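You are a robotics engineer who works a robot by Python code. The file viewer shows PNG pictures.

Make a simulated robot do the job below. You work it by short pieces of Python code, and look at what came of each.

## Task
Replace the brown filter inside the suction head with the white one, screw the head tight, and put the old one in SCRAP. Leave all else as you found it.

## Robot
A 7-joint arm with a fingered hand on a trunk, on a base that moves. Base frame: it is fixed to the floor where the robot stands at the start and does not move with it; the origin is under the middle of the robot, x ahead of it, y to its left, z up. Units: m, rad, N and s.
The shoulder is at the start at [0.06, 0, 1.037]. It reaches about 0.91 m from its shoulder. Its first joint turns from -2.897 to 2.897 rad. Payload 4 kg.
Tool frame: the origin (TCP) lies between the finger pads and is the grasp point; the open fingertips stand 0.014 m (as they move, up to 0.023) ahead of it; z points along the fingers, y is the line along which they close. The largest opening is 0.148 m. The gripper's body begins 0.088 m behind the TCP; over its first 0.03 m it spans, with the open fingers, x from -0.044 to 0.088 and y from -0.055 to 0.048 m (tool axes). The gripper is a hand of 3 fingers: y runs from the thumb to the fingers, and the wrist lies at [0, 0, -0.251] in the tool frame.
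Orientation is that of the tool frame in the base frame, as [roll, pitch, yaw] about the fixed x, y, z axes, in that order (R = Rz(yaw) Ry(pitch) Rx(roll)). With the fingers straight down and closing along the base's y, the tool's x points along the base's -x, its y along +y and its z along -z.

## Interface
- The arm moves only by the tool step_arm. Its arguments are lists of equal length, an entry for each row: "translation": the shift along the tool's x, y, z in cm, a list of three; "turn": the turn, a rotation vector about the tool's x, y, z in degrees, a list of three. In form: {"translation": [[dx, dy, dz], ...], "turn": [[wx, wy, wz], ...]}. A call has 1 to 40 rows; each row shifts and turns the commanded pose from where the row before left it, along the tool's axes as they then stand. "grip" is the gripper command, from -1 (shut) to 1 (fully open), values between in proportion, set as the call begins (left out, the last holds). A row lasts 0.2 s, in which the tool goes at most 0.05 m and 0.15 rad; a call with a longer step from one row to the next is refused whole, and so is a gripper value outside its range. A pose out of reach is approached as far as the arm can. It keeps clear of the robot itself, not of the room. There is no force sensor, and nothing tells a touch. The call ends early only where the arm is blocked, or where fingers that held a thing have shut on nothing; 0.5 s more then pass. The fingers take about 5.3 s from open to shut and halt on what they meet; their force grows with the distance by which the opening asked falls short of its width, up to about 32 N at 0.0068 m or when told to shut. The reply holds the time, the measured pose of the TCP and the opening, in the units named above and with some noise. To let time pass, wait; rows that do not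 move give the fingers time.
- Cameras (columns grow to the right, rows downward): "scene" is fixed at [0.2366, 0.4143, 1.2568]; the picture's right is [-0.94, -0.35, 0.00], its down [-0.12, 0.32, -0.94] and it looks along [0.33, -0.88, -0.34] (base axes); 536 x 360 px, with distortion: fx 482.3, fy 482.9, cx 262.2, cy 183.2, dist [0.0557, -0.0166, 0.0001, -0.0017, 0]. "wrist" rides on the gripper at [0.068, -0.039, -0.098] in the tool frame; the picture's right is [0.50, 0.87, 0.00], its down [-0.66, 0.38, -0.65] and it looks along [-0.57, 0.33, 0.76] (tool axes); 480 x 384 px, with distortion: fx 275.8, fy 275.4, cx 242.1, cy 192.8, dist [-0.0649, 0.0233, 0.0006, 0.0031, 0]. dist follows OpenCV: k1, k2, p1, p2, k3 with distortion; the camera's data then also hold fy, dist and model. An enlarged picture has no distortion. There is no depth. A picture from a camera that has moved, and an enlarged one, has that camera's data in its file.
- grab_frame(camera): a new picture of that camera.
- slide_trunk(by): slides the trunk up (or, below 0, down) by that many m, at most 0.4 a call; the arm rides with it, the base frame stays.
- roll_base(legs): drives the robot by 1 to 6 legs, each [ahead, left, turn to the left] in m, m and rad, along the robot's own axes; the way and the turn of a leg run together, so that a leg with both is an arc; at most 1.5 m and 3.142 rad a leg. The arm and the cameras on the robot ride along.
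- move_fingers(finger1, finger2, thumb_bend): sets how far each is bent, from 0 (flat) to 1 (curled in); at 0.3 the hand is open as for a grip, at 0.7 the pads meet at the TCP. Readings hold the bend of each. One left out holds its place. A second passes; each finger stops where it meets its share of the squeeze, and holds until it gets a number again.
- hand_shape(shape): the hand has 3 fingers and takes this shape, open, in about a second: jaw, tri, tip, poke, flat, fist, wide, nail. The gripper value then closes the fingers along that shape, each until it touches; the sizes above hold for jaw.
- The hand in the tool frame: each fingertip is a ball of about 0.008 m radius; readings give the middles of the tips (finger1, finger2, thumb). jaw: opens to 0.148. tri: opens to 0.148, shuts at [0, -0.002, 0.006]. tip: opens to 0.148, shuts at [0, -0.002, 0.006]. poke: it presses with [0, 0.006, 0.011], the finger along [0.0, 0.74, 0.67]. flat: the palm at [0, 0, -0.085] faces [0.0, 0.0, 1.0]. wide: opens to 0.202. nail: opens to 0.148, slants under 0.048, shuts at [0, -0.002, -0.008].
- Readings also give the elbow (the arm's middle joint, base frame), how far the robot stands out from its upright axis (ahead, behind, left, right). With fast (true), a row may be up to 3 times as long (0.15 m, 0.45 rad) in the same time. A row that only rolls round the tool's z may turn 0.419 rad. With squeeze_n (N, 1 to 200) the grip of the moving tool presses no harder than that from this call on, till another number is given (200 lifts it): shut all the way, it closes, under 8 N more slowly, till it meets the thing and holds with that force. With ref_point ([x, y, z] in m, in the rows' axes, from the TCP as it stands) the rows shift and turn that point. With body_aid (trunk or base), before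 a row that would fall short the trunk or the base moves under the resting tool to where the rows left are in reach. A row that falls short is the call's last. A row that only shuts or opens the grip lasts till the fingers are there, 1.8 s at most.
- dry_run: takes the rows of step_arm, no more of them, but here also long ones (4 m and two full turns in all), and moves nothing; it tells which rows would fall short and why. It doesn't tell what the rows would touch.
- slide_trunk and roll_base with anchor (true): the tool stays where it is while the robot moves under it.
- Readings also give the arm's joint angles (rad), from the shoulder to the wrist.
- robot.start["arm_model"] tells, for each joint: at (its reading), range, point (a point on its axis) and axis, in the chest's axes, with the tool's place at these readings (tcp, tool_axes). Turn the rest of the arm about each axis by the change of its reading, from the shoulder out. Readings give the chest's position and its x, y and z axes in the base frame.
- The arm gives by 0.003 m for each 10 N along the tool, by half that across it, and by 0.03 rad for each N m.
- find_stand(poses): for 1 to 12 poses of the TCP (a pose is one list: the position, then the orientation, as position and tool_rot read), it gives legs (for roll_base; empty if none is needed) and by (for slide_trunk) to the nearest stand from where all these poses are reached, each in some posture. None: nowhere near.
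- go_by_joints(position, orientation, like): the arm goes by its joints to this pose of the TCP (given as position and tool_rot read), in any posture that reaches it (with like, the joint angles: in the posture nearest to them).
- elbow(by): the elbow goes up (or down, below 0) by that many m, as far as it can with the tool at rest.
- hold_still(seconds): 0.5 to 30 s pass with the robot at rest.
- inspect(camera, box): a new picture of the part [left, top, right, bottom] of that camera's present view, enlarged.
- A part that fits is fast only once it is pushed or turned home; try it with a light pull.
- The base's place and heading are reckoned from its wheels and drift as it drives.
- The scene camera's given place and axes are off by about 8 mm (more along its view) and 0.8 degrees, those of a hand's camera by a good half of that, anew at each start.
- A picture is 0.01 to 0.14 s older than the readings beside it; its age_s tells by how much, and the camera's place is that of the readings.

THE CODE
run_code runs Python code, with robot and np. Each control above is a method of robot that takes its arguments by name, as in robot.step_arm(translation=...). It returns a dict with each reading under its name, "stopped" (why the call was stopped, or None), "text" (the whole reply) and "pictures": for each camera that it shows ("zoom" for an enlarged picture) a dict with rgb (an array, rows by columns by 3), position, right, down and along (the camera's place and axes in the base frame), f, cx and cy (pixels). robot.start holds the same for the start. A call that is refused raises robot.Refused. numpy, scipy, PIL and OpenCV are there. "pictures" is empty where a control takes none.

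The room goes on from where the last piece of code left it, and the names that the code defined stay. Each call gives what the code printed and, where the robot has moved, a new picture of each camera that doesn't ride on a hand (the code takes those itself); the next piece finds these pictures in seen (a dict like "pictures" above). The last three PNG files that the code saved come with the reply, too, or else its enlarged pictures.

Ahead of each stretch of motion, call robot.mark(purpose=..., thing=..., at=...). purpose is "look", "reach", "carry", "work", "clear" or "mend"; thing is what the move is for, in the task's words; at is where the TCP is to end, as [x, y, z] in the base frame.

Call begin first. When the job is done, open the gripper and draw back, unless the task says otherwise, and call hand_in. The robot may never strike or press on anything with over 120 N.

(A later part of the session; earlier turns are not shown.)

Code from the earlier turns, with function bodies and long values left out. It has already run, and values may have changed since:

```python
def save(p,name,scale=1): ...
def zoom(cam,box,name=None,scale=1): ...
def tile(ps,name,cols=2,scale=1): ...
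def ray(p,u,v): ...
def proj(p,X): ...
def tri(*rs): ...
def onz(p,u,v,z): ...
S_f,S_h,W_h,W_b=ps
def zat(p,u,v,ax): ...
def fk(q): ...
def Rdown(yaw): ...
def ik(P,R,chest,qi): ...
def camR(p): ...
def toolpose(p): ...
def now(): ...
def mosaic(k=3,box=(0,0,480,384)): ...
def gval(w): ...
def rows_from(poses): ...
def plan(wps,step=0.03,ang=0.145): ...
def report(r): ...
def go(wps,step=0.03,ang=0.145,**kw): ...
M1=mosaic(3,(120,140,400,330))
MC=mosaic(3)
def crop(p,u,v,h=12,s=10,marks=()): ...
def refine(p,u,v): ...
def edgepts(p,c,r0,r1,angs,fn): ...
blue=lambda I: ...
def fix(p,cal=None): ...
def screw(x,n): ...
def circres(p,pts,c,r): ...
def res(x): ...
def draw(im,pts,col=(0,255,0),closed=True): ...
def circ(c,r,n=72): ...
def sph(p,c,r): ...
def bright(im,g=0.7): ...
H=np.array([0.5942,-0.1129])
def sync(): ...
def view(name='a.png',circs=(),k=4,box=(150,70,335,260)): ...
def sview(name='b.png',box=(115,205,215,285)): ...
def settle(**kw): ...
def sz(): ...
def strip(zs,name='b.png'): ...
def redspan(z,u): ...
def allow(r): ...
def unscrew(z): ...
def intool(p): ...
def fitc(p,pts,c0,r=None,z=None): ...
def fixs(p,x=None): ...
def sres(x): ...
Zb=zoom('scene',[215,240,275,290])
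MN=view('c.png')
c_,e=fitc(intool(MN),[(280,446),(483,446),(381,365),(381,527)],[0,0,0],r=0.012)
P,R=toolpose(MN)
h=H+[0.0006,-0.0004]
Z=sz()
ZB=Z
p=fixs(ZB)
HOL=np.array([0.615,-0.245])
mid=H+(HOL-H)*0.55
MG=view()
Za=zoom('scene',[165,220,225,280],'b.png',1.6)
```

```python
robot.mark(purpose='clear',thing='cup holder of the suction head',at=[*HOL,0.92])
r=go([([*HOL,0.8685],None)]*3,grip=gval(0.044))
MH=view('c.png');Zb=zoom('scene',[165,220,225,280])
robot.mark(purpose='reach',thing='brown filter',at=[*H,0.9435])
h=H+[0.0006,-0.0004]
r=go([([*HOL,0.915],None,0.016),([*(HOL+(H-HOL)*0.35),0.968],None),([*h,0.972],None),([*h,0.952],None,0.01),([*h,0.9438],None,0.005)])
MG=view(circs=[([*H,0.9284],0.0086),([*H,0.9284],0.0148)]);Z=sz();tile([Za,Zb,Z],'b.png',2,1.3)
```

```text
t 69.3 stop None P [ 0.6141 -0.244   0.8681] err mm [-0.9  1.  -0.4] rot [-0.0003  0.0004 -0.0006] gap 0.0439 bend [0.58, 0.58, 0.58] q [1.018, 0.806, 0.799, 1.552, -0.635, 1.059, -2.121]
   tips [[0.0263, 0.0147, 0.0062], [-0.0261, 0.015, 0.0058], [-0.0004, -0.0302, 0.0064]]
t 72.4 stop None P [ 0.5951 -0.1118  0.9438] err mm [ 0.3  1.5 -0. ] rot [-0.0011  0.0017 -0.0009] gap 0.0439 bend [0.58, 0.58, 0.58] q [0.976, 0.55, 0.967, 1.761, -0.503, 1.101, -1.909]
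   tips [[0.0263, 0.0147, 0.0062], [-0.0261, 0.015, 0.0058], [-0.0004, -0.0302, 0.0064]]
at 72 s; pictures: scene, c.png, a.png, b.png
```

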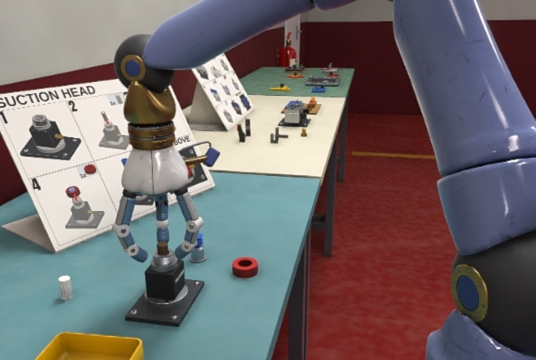

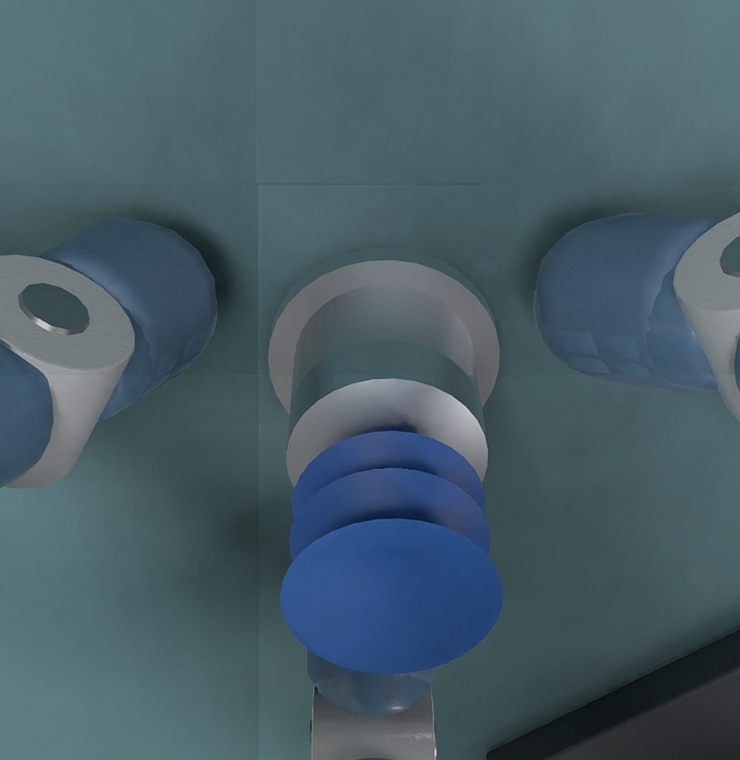

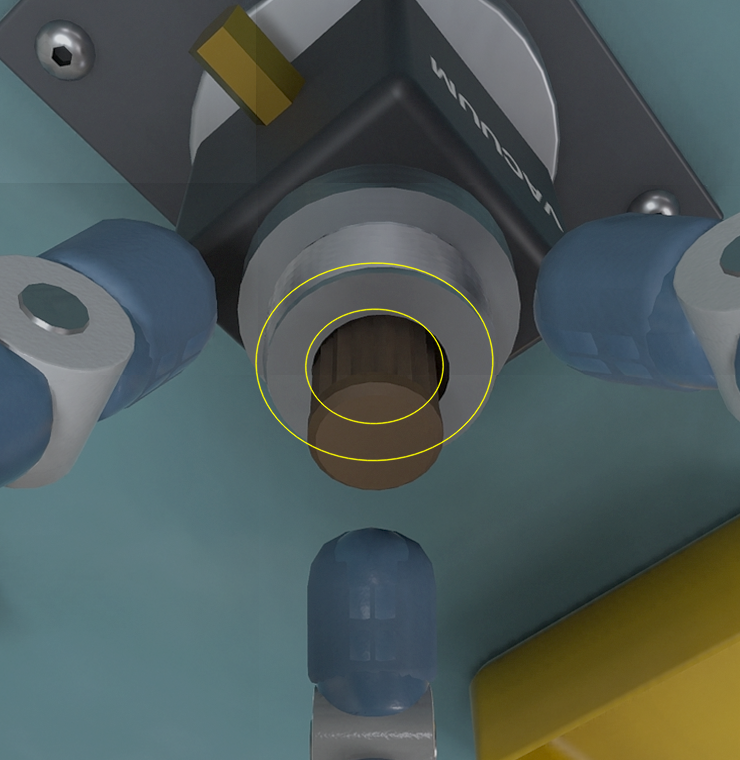

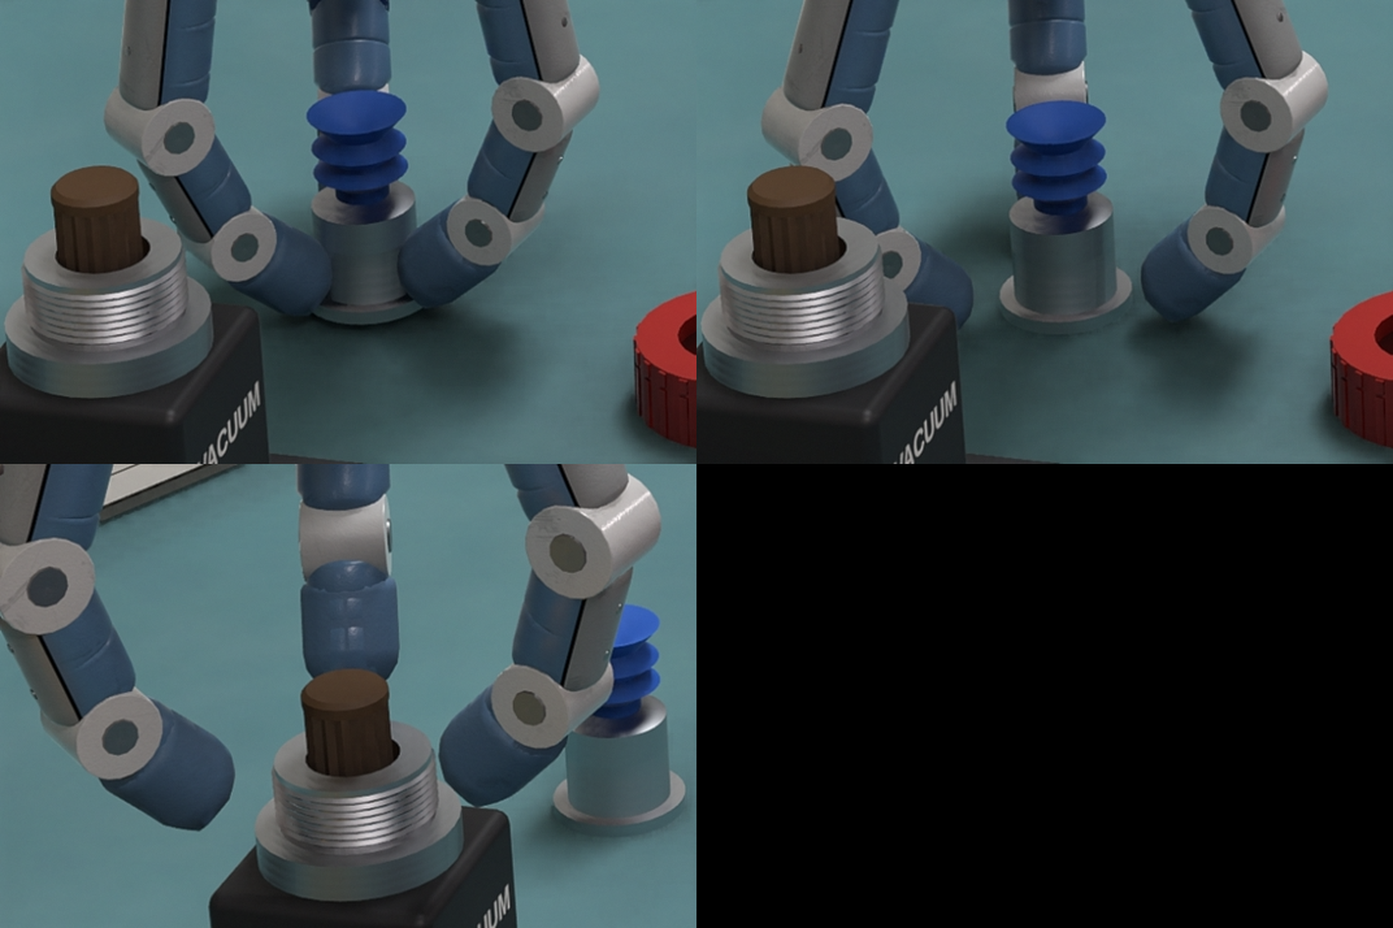

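```python
MBORE=MG
r=settle(grip=-1,squeeze_n=8)
MG0=view('c.png');Z0=sz()
BIN=np.array([0.587,0.09])
if 0.006<r['finger_gap']<0.017:
    robot.mark(purpose='carry',thing='brown filter',at=[*BIN,0.885])
    r=go([([*h,0.948],None,0.004),([*h,0.976],None,0.007)])
MG=view(box=(140,30,345,250));Z=sz();tile([Z0,Z],'b.png',2,1.3)
print([tri(ray(fix(M1),*a),ray(fix(MC),*b))[0] for a,b in [((474,364),(314,634)),((534,275),(645,692)),((726,318),(577,902)),((647,399),(324,869))]])
```

```text
t 74.1 stop None P [ 0.5956 -0.1118  0.9452] err mm [0.8 1.5 1.4] rot [-0.0006  0.0002 -0.0005] gap 0.0138 bend [0.65, 0.67, 0.67] q [0.976, 0.55, 0.967, 1.759, -0.501, 1.103, -1.909]
   tips [[0.0152, 0.0091, 0.0064], [-0.0126, 0.0068, 0.0059], [0.0006, -0.0116, 0.0046]]
t 75.7 stop None P [ 0.5937 -0.1139  0.9748] err mm [-1.1 -0.6 -1.2] rot [0.     0.0004 0.0003] gap 0.0148 bend [0.66, 0.68, 0.67] q [0.998, 0.506, 0.995, 1.712, -0.457, 1.176, -1.946]
   tips [[0.0147, 0.0076, 0.0048], [-0.0106, 0.0062, 0.0056], [-0.0004, -0.0114, 0.005]]
[array([0.654 , 0.0355, 0.8792]), array([0.5516, 0.0107, 0.8818]), array([0.5213, 0.151 , 0.8823]), array([0.6248, 0.1756, 0.8801])]
at 76 s; pictures: scene, c.png, a.png, b.png
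```

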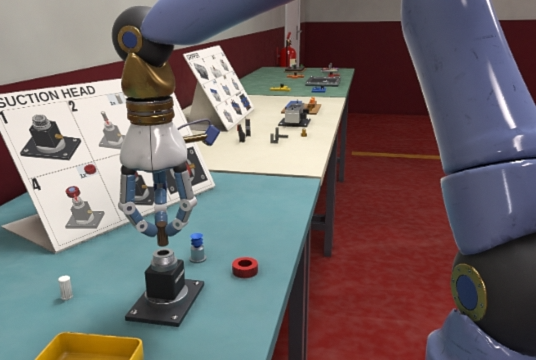

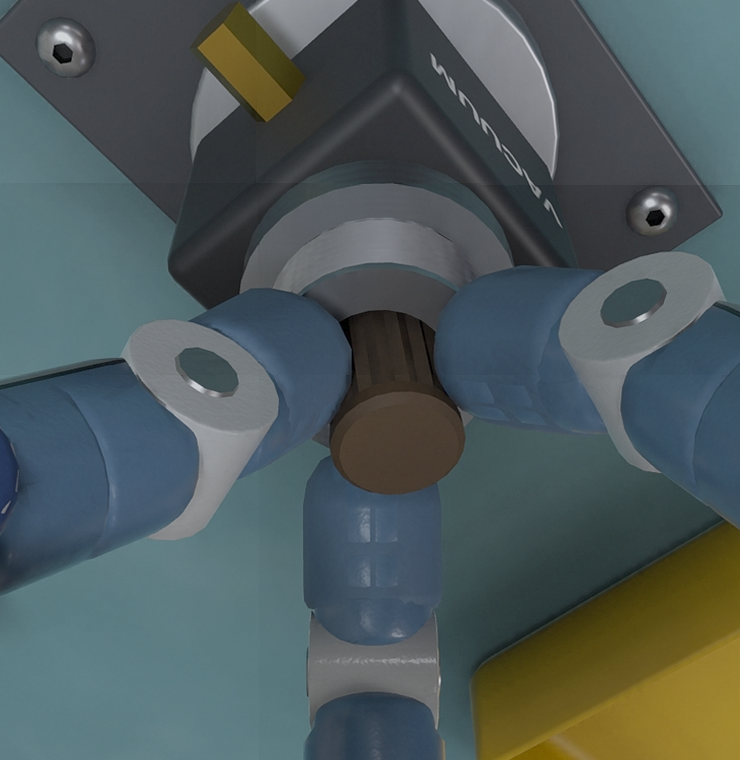

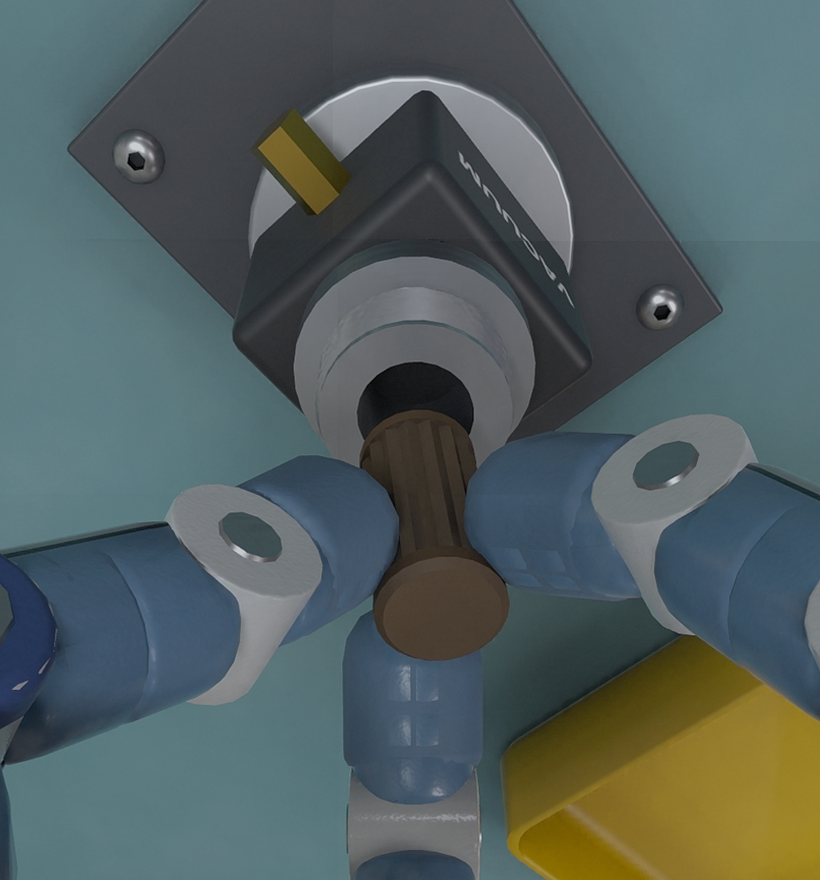

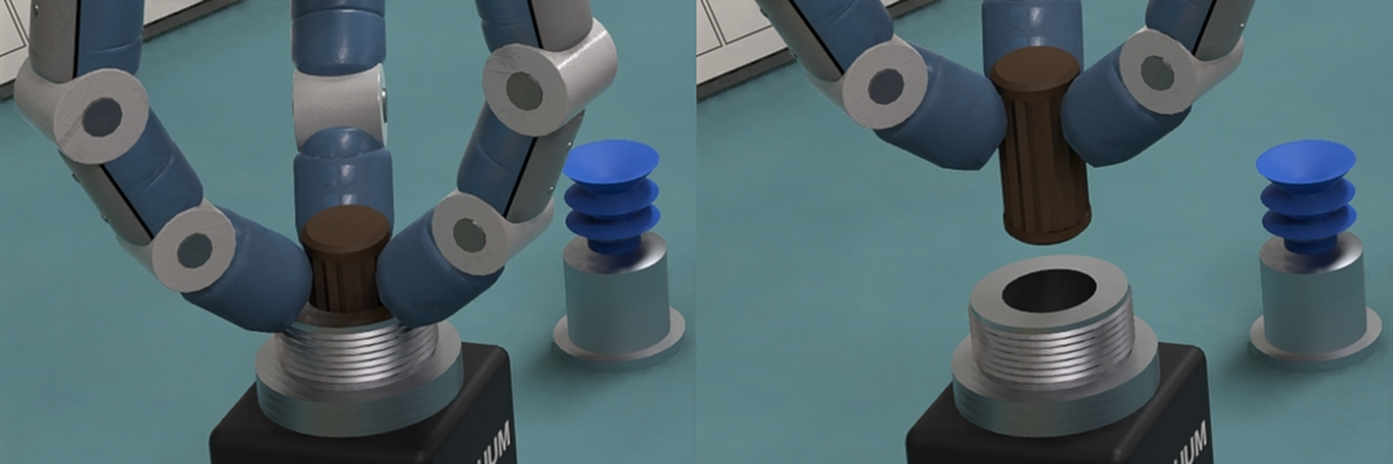

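```python
MOUT=MG;ZOUT=Z
WF,e=tri(ray(fixs(S_f),215,118),ray(fix(M1),288.5,385));print('white top',WF,e)
print('white bottom',zat(fixs(S_f),242,283,WF[:2])[0])
BIN=np.array([0.588,0.093])
r=go([([*(H+(BIN-H)*0.15),0.98],None),([*(H+(BIN-H)*0.6),0.975],None,0.04),([*BIN,0.935],None,0.04),([*BIN,0.897],None,0.02),([*BIN,0.8845],None,0.005)])
MG=mosaic(2);save({'rgb':bright(MG['rgb'])},'a.png')
```

```text
white top [ 0.7417 -0.0721  0.8802] [0.0001, 0.0001]
white bottom [ 0.7417 -0.0721  0.848 ]
t 78.6 stop None P [0.589  0.0923 0.8848] err mm [ 1.  -0.7  0.3] rot [ 0.0018 -0.0008 -0.0004] gap 0.0145 bend [0.66, 0.68, 0.67] q [0.478, 0.613, 0.902, 1.874, -0.588, 0.948, -1.37]
   tips [[0.0128, 0.0072, 0.0048], [-0.0121, 0.0052, 0.0051], [-0.0003, -0.0117, 0.005]]
at 79 s; pictures: scene, a.png
```

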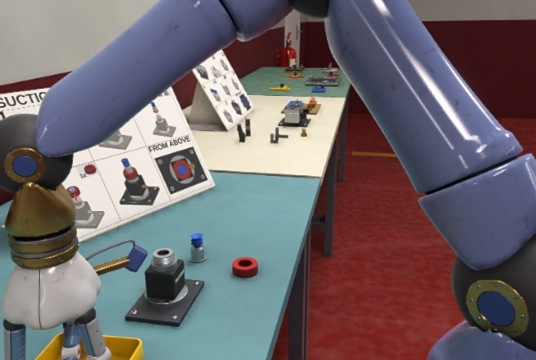

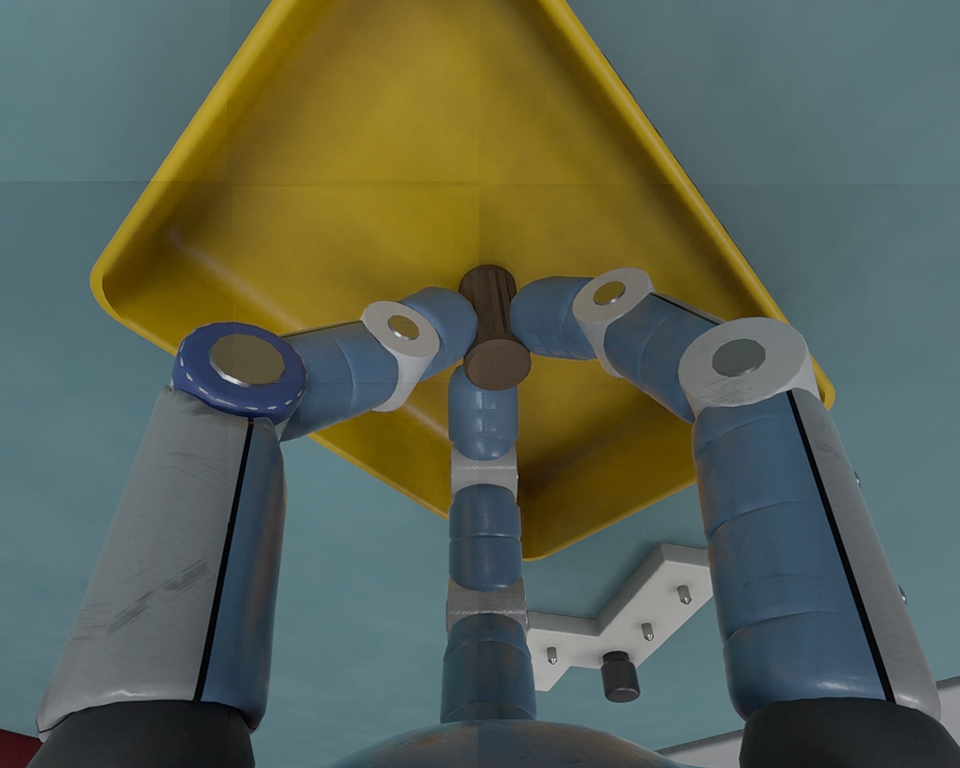

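```python
robot.mark(purpose='clear',thing='brown filter',at=[*BIN,0.925])
r=go([([*BIN,0.8835],None)]*3,grip=gval(0.036),squeeze_n=10)
MG=mosaic(2);save({'rgb':bright(MG['rgb'])},'c.png')
w=WF[:2]+[0.0008,-0.0005]
robot.mark(purpose='reach',thing='white filter',at=[*w,0.8825])
r=go([([*BIN,0.922],None,0.02),([*(BIN+(w-BIN)*0.3),0.935],None,0.04),([*w,0.915],None,0.04),([*w,0.892],None,0.012),([*w,0.8825],None,0.005)])
MG=view(circs=[(WF,0.007)]);Z=zoom('scene',[35,255,100,305],'b.png',1.6)
```

```text
t 79.7 stop None P [0.5889 0.0931 0.8807] err mm [ 0.9  0.1 -2.8] rot [-0.0012 -0.0007 -0.0003] gap 0.0347 bend [0.61, 0.62, 0.61] q [0.475, 0.614, 0.899, 1.878, -0.593, 0.941, -1.367]
   tips [[0.0221, 0.0117, 0.0056], [-0.0203, 0.0104, 0.0053], [-0.0004, -0.0233, 0.0051]]
t 82.6 stop None P [ 0.7425 -0.0732  0.8814] err mm [ 0.  -0.6 -1.1] rot [-0.0005  0.0003 -0.0012] gap 0.0348 bend [0.6, 0.6, 0.6] q [0.522, 0.983, 0.799, 1.143, -0.674, 1.271, -1.838]
   tips [[0.0227, 0.0129, 0.0056], [-0.023, 0.0137, 0.0056], [-0.0004, -0.0261, 0.0065]]
at 83 s; pictures: scene, c.png, a.png, b.png
```

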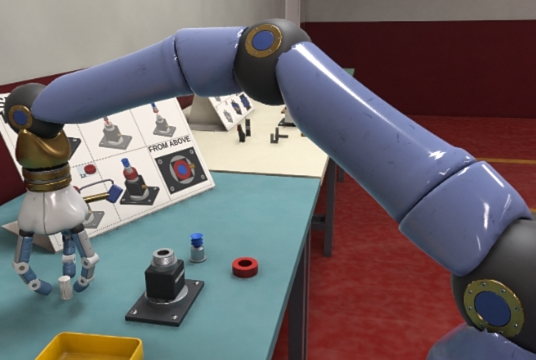

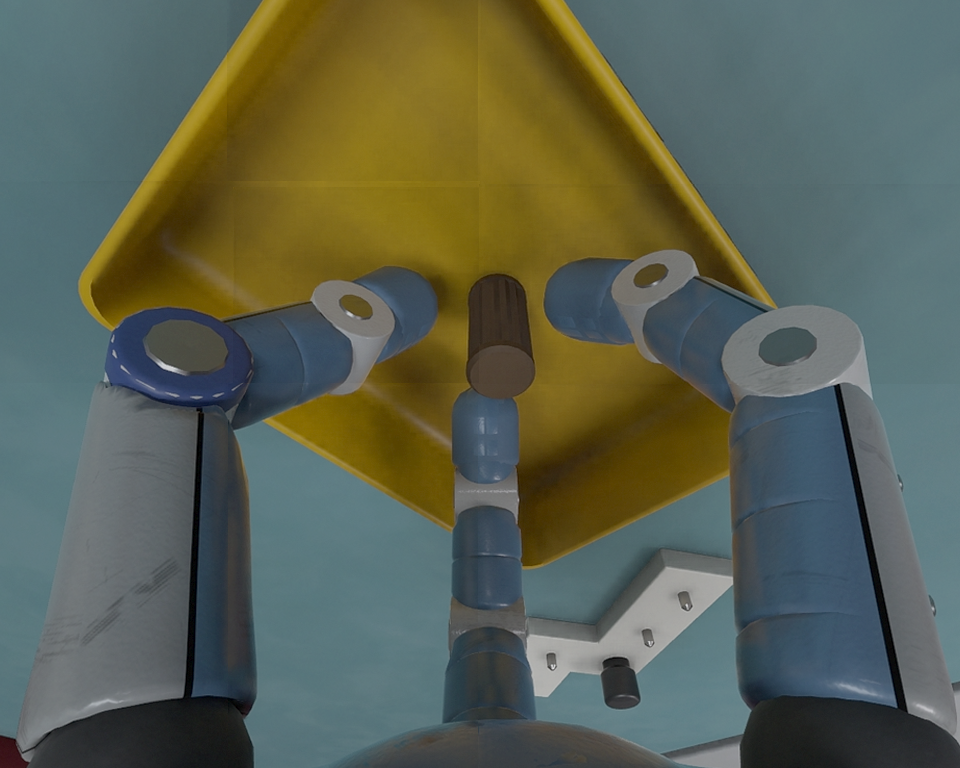

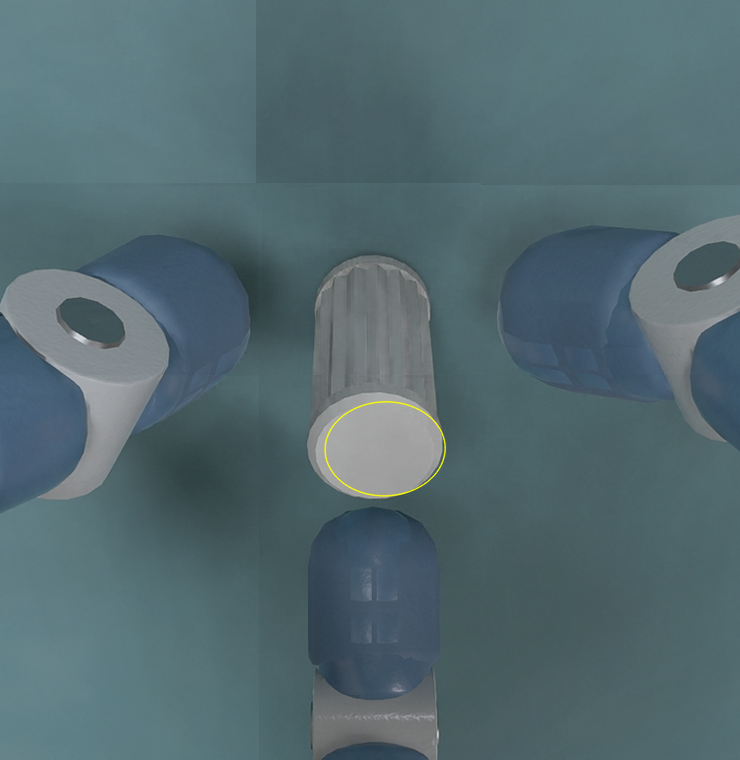

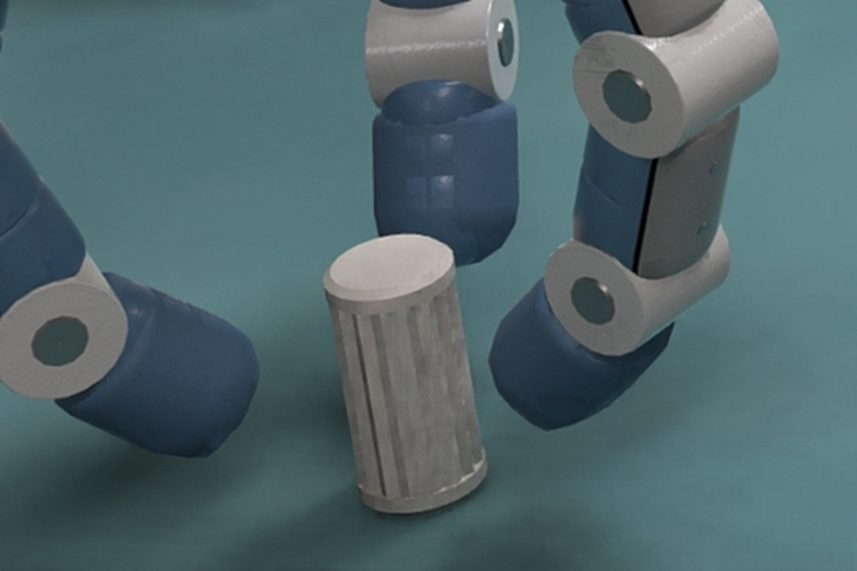

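```python
print(fitc(intool(MG),[(307,444),(444,444),(376,392)],[0,0,0.002],r=0.008))
print(fitc(intool(MG),[(316,449),(435,449),(376,402),(376,496)],[0,0,0.002],r=0.007))
MW0=MG;Z0=Z
r=go([([*w,0.8830],None)],grip=-1,squeeze_n=8)
r=settle()
MW1=view();Z=zoom('scene',[35,255,100,305]);tile([Z0,Z],'b.png',2,1.3)
```

```text
(array([-0.0002,  0.0004,  0.0015]), array([-0., -0., -0.]))
(array([-0.0007,  0.0006,  0.0016]), array([-0.3, -0.3,  0.3,  0.3]))
t 84.2 stop None P [ 0.7425 -0.0732  0.8813] err mm [ 0.  -0.5 -1.7] rot [-0.0003  0.0002 -0.0012] gap 0.0127 bend [0.68, 0.67, 0.66] q [0.522, 0.983, 0.799, 1.143, -0.674, 1.271, -1.838]
   tips [[0.0109, 0.0056, 0.0046], [-0.0123, 0.0071, 0.0062], [0.0004, -0.0138, 0.0051]]
t 84.5 stop None P [ 0.7425 -0.0732  0.8813] err mm [ 0.1 -0.5 -1.7] rot [-0.0003  0.0002 -0.0012] gap 0.0127 bend [0.68, 0.67, 0.66] q [0.522, 0.983, 0.799, 1.143, -0.674, 1.271, -1.838]
   tips [[0.0109, 0.0056, 0.0046], [-0.0123, 0.0071, 0.0062], [0.0004, -0.0138, 0.0051]]
at 85 s; pictures: scene, a.png, b.png
```

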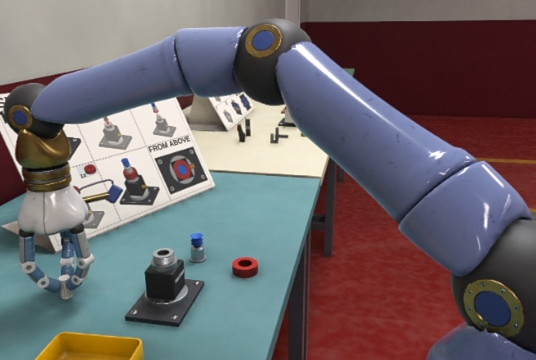

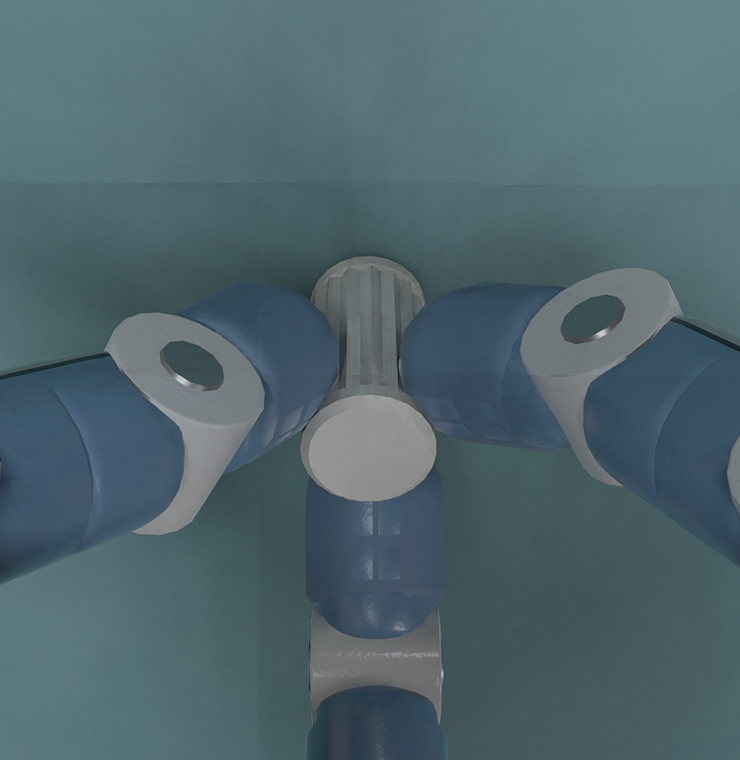

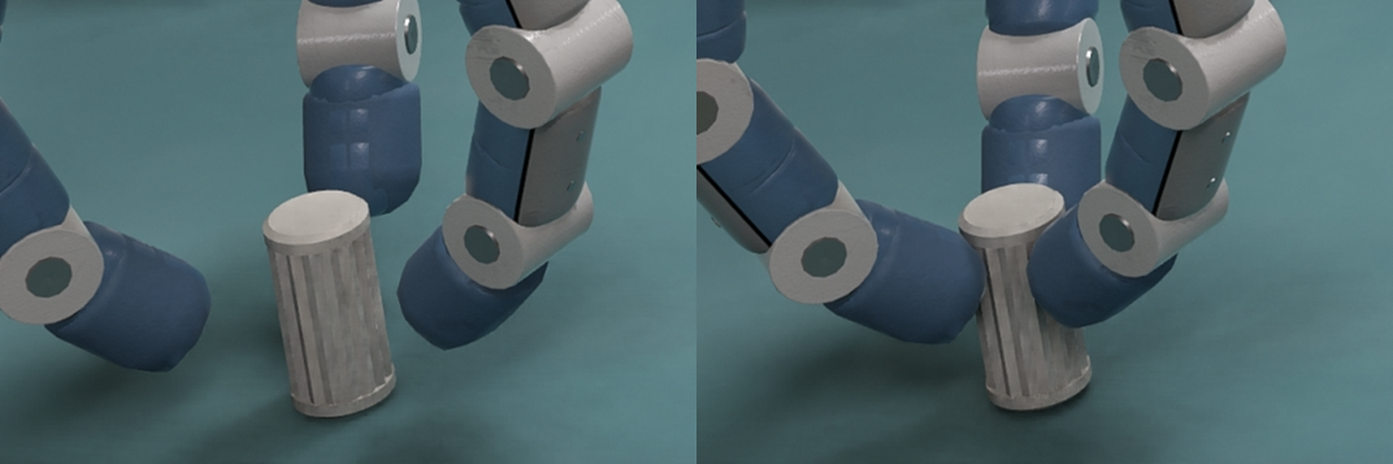

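```python
robot.mark(purpose='carry',thing='white filter',at=[*H,0.944])
r=go([([*w,0.90],None,0.018),([*(w+(H-w)*0.25),0.955],None),([*(w+(H-w)*0.65),0.982],None),([*H,0.98],None,0.02),([*H,0.965],None,0.005)])
def close(name='a.png',box=(200,100,285,200)):
    M=mosaic(6,box);save({'rgb':bright(M['rgb'])},name,2);return M
def sclose(name='b.png',box=(135,218,195,268)):
    Z=zoom('scene',list(box));save({'rgb':bright(Z['rgb'])},name,2);return Z
MI=close();ZI=sclose()
```

```text
t 87.6 stop None P [ 0.5914 -0.1122  0.9645] err mm [-2.8  0.7 -0.5] rot [-0.0011  0.0023 -0.0025] gap 0.0128 bend [0.68, 0.67, 0.66] q [0.991, 0.517, 0.983, 1.737, -0.469, 1.145, -1.936]
   tips [[0.0109, 0.0056, 0.0046], [-0.0123, 0.0071, 0.0062], [-0.0005, -0.0138, 0.0064]]
at 88 s; pictures: scene, a.png, b.png
```

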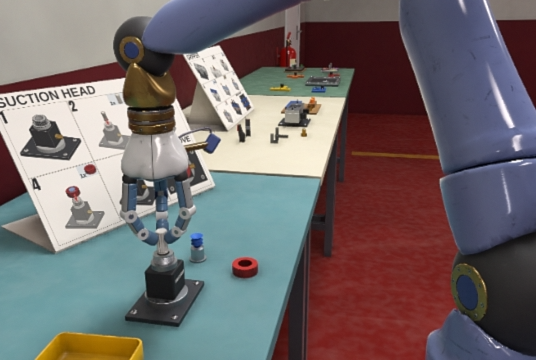

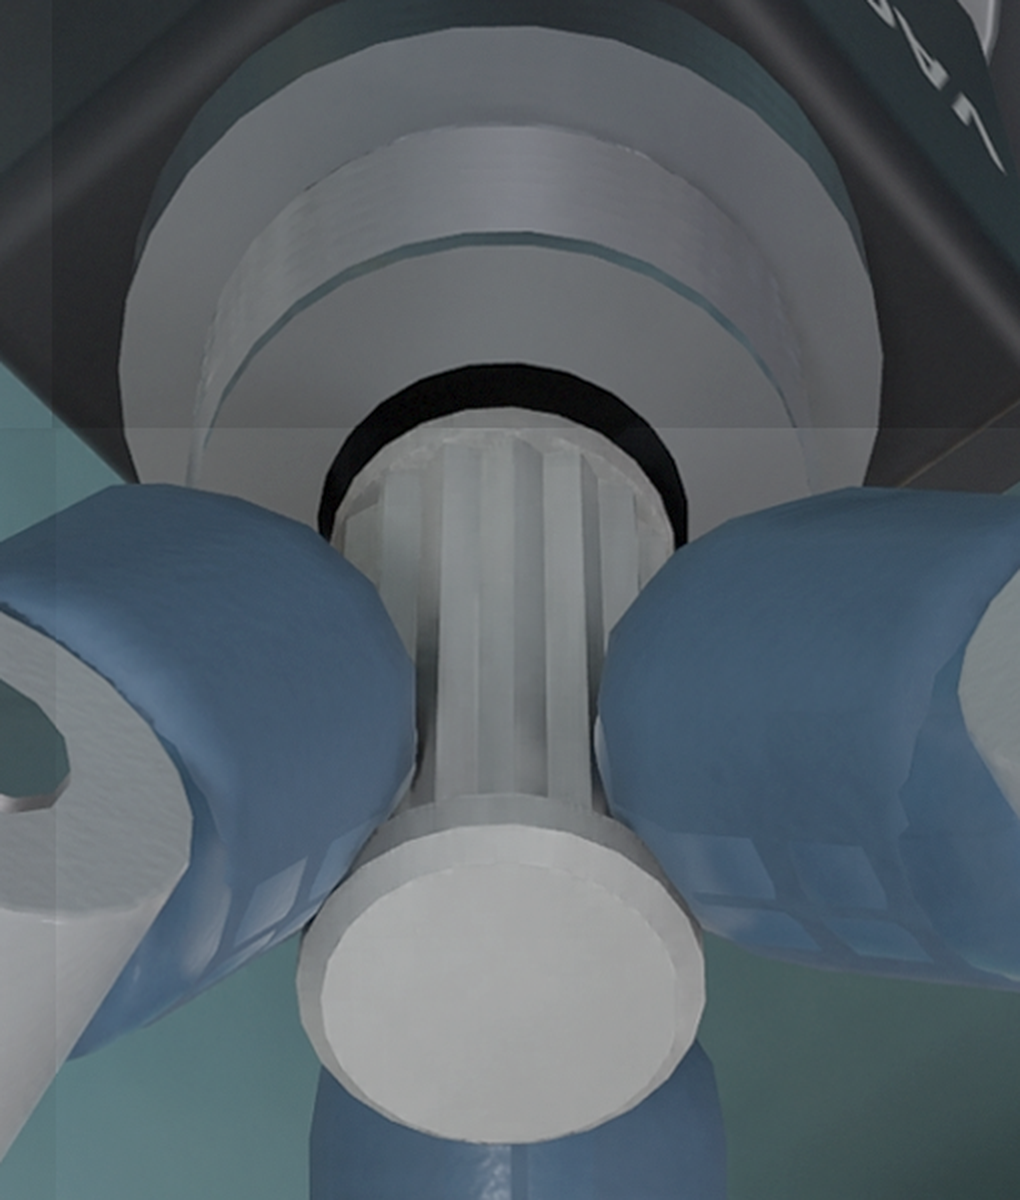

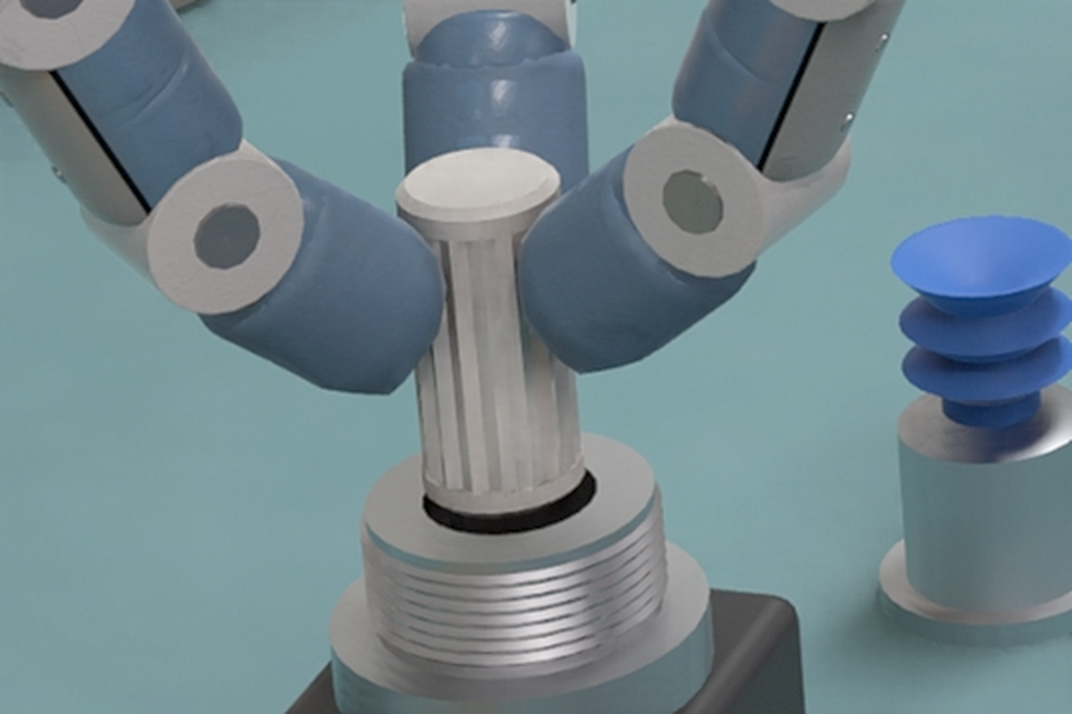

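```python
r=go([([*H,0.955],None,0.0025)])
MI=close();ZI=sclose()
```

```text
t 88.6 stop None P [ 0.5942 -0.1124  0.9538] err mm [-0.   0.5 -1.2] rot [ 0.0003  0.0028 -0.0013] gap 0.0128 bend [0.68, 0.67, 0.66] q [0.981, 0.531, 0.97, 1.751, -0.482, 1.122, -1.925]
   tips [[0.0109, 0.0056, 0.0046], [-0.0123, 0.0071, 0.0062], [-0.0005, -0.0138, 0.0064]]
at 89 s; pictures: scene, a.png, b.png
```

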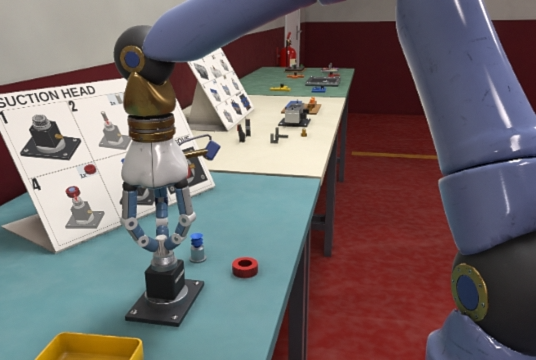

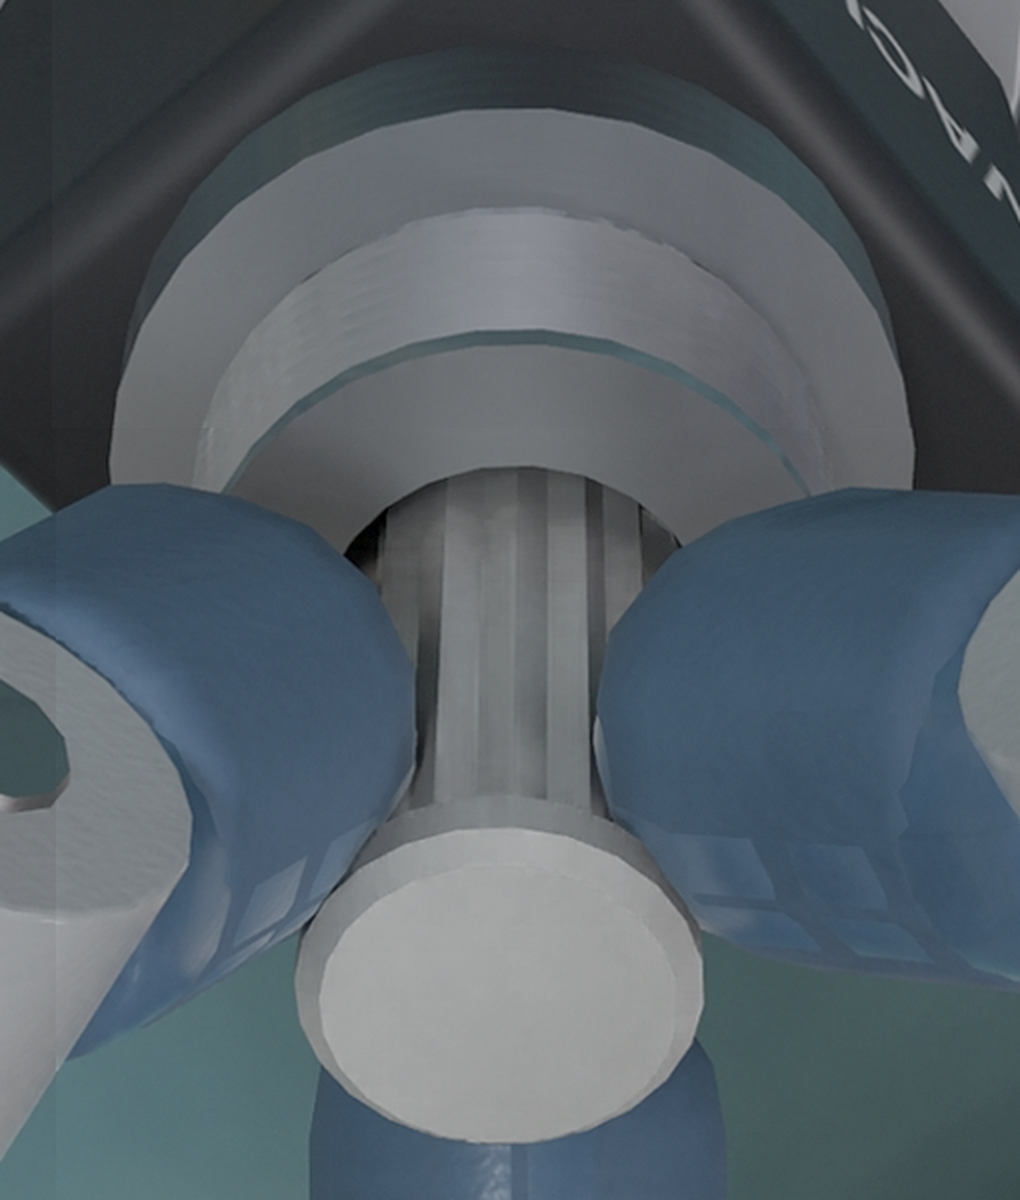

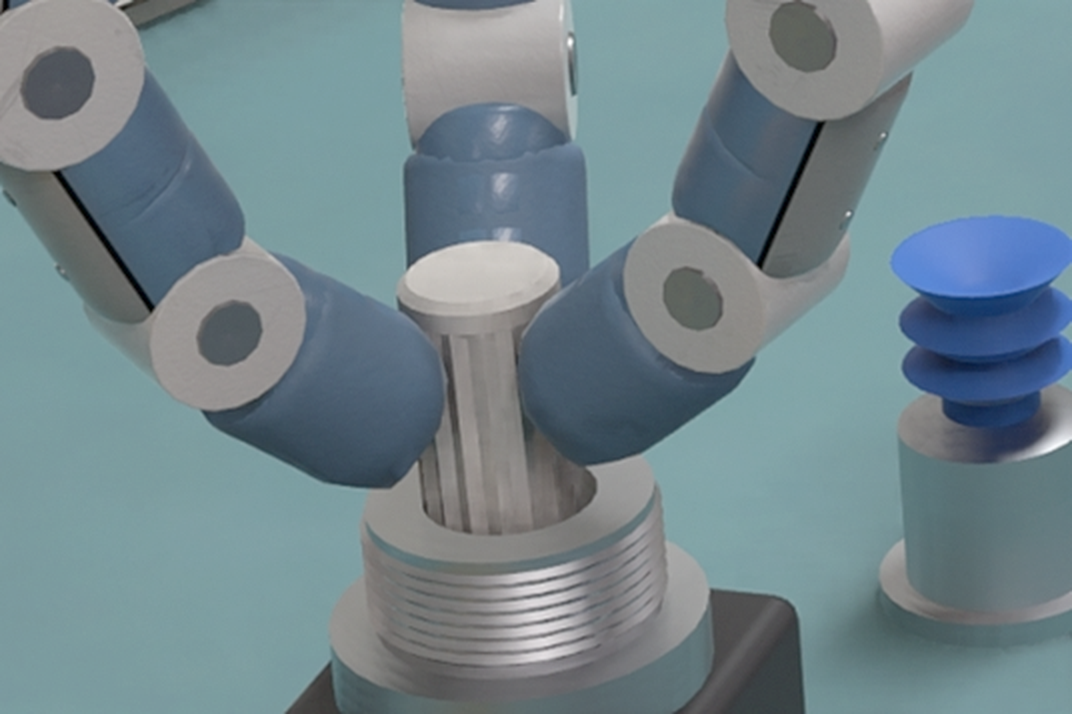

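```python
h=H+[-0.0009,0.0]
r=go([([*h,0.9432],None,0.003)])
Z0=sz()
robot.mark(purpose='clear',thing='white filter',at=[*H,0.975])
r=settle(grip=gval(0.044))
MG=view();Z=sz();strip([ZB,Z0,Z])
c_,e=fitc(intool(MH),[(281,597),(503,597),(391,519),(391,673)],[0,0,-0.024],r=0.011);print(c_,e)
P,R=toolpose(MH);print('holder',P+R@c_,onz(fixs(Zb),(1056-697)/1.3,124/1.3,0.8925))
```

```text
t 89.7 stop None P [ 0.5936 -0.1118  0.9451] err mm [0.3 1.1 1.9] rot [ 0.0021 -0.0026 -0.0011] gap 0.0135 bend [0.68, 0.68, 0.66] q [0.977, 0.541, 0.962, 1.766, -0.492, 1.096, -1.916]
   tips [[0.0109, 0.0056, 0.0046], [-0.0119, 0.0054, 0.0046], [-0.0005, -0.0138, 0.0064]]
t 91.3 stop None P [ 0.5932 -0.113   0.943 ] err mm [-0.1 -0.1 -0.2] rot [-0.0005  0.0018  0.0001] gap 0.0464 bend [0.58, 0.58, 0.58] q [0.974, 0.543, 0.958, 1.768, -0.497, 1.093, -1.915]
   tips [[0.0257, 0.0154, 0.0054], [-0.0259, 0.0156, 0.0063], [0.0002, -0.0298, 0.0053]]
[ 0.0008  0.0013 -0.0235] [ 0.1  0.1 -0.1 -0.1]
holder [ 0.6128 -0.2433  0.8916] [ 0.6112 -0.2415  0.8925]
at 91 s; pictures: scene, a.png, b.png
```

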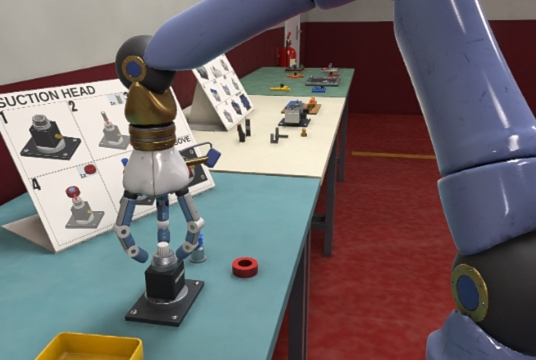

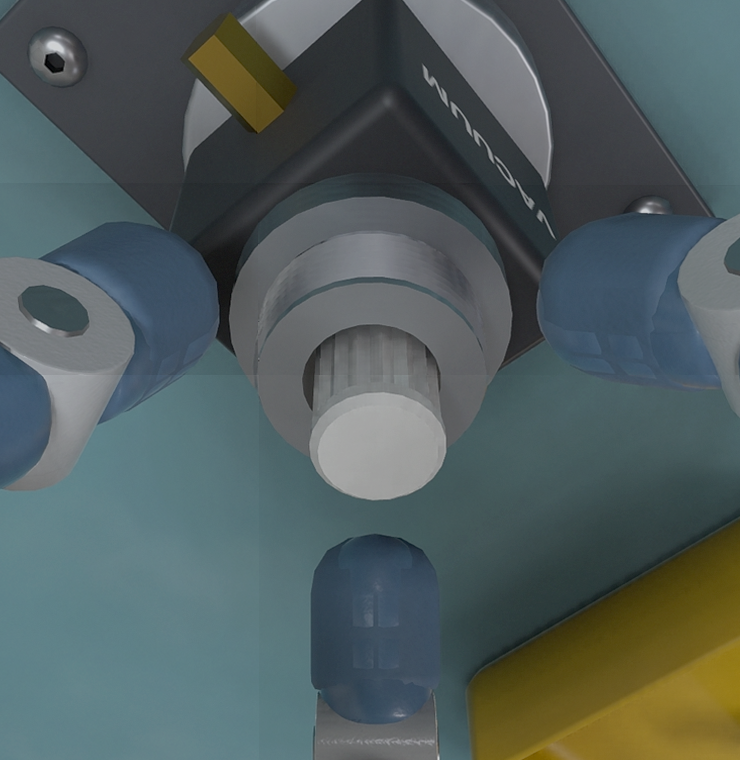

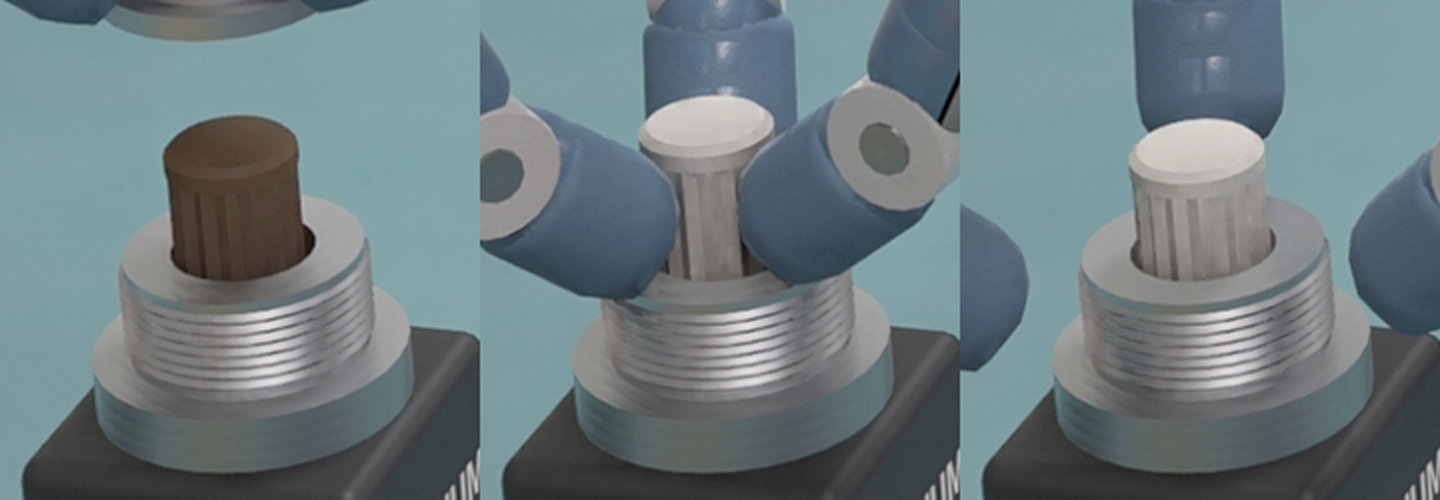

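```python
ZW=Z;MWF=MG
g=np.array([0.6135,-0.244])
robot.mark(purpose='reach',thing='cup holder of the suction head',at=[*g,0.8685])
r=go([([*h,0.97],None,0.014),([*(g+(H-g)*0.35),0.968],None),([*g,0.92],None),([*g,0.885],None,0.018),([*g,0.8685],None,0.008)])
MG=view();Z=zoom('scene',[165,220,225,280],'b.png',1.6)
```

```text
t 94.2 stop None P [ 0.6124 -0.2446  0.8664] err mm [-1.1 -0.6 -2.1] rot [0.0026 0.001  0.0007] gap 0.0457 bend [0.58, 0.58, 0.58] q [1.031, 0.808, 0.815, 1.564, -0.648, 1.059, -2.11]
   tips [[0.0257, 0.0154, 0.0054], [-0.0259, 0.0156, 0.0063], [0.0002, -0.0298, 0.0053]]
at 94 s; pictures: scene, a.png, b.png
```

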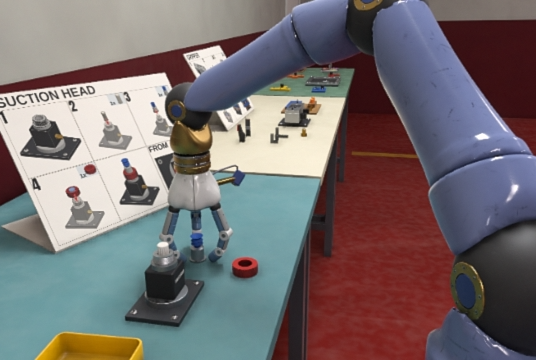

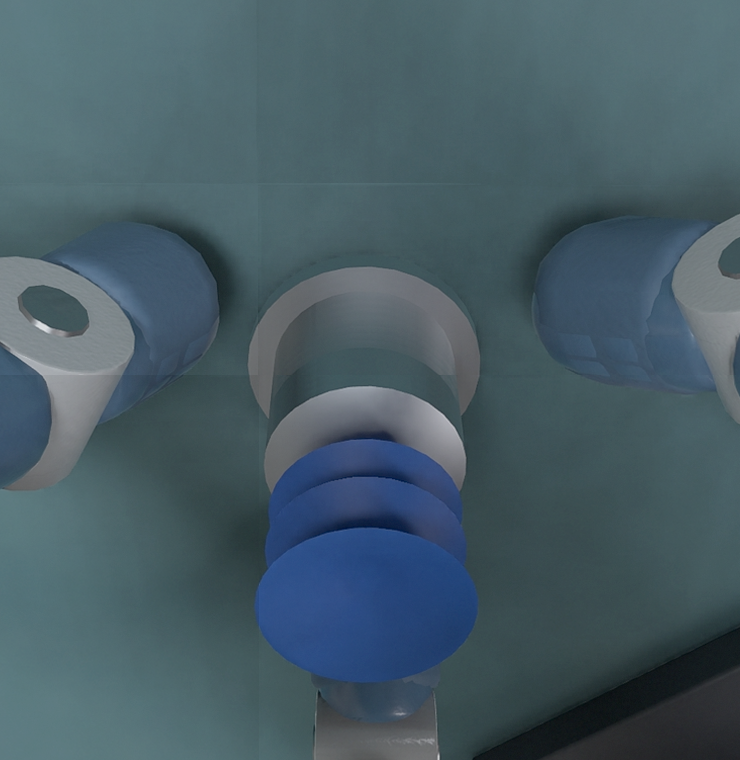

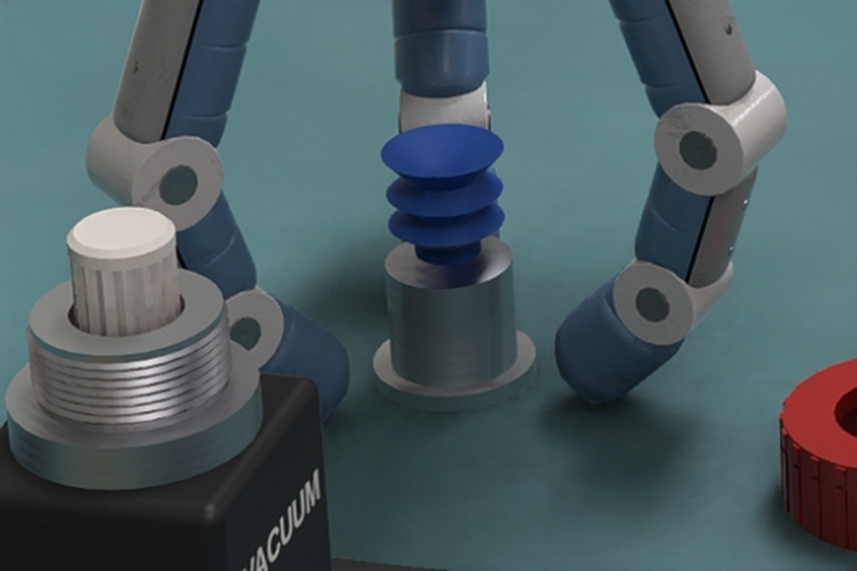

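```python
g=g+[0.0009,-0.0003]
r=go([([*g,0.8685],None)],grip=-1,squeeze_n=10)
if r['finger_gap']>0.022: r=settle()
MG=view('c.png')
robot.mark(purpose='carry',thing='cup holder of the suction head',at=[*H,0.949])
h=H+[-0.0003,0]
r=go([([*g,0.885],None,0.017),([*g,0.94],None),([*(H+(g-H)*0.55),0.982],None),([*h,0.982],None,0.025),([*h,0.967],None,0.005)])
MI=close(box=(190,85,295,250));ZI=sclose(box=(128,205,198,268))
```

```text
t 96.2 stop None P [ 0.6128 -0.2446  0.8664] err mm [-1.6 -0.3 -2.1] rot [-0.0005  0.0021 -0.0007] gap 0.021 bend [0.65, 0.66, 0.64] q [1.028, 0.812, 0.815, 1.557, -0.649, 1.061, -2.112]
   tips [[0.0149, 0.0086, 0.0058], [-0.0142, 0.0084, 0.0052], [0.0, -0.0171, 0.0055]]
t 98.9 stop None P [ 0.5931 -0.1117  0.9652] err mm [-0.8  1.2 -1.8] rot [-0.      0.0018 -0.0029] gap 0.0211 bend [0.66, 0.66, 0.64] q [0.988, 0.515, 0.981, 1.733, -0.466, 1.148, -1.937]
   tips [[0.0153, 0.0081, 0.0043], [-0.0126, 0.0082, 0.005], [0.0, -0.0171, 0.0055]]
at 99 s; pictures: scene, c.png, a.png, b.png
```

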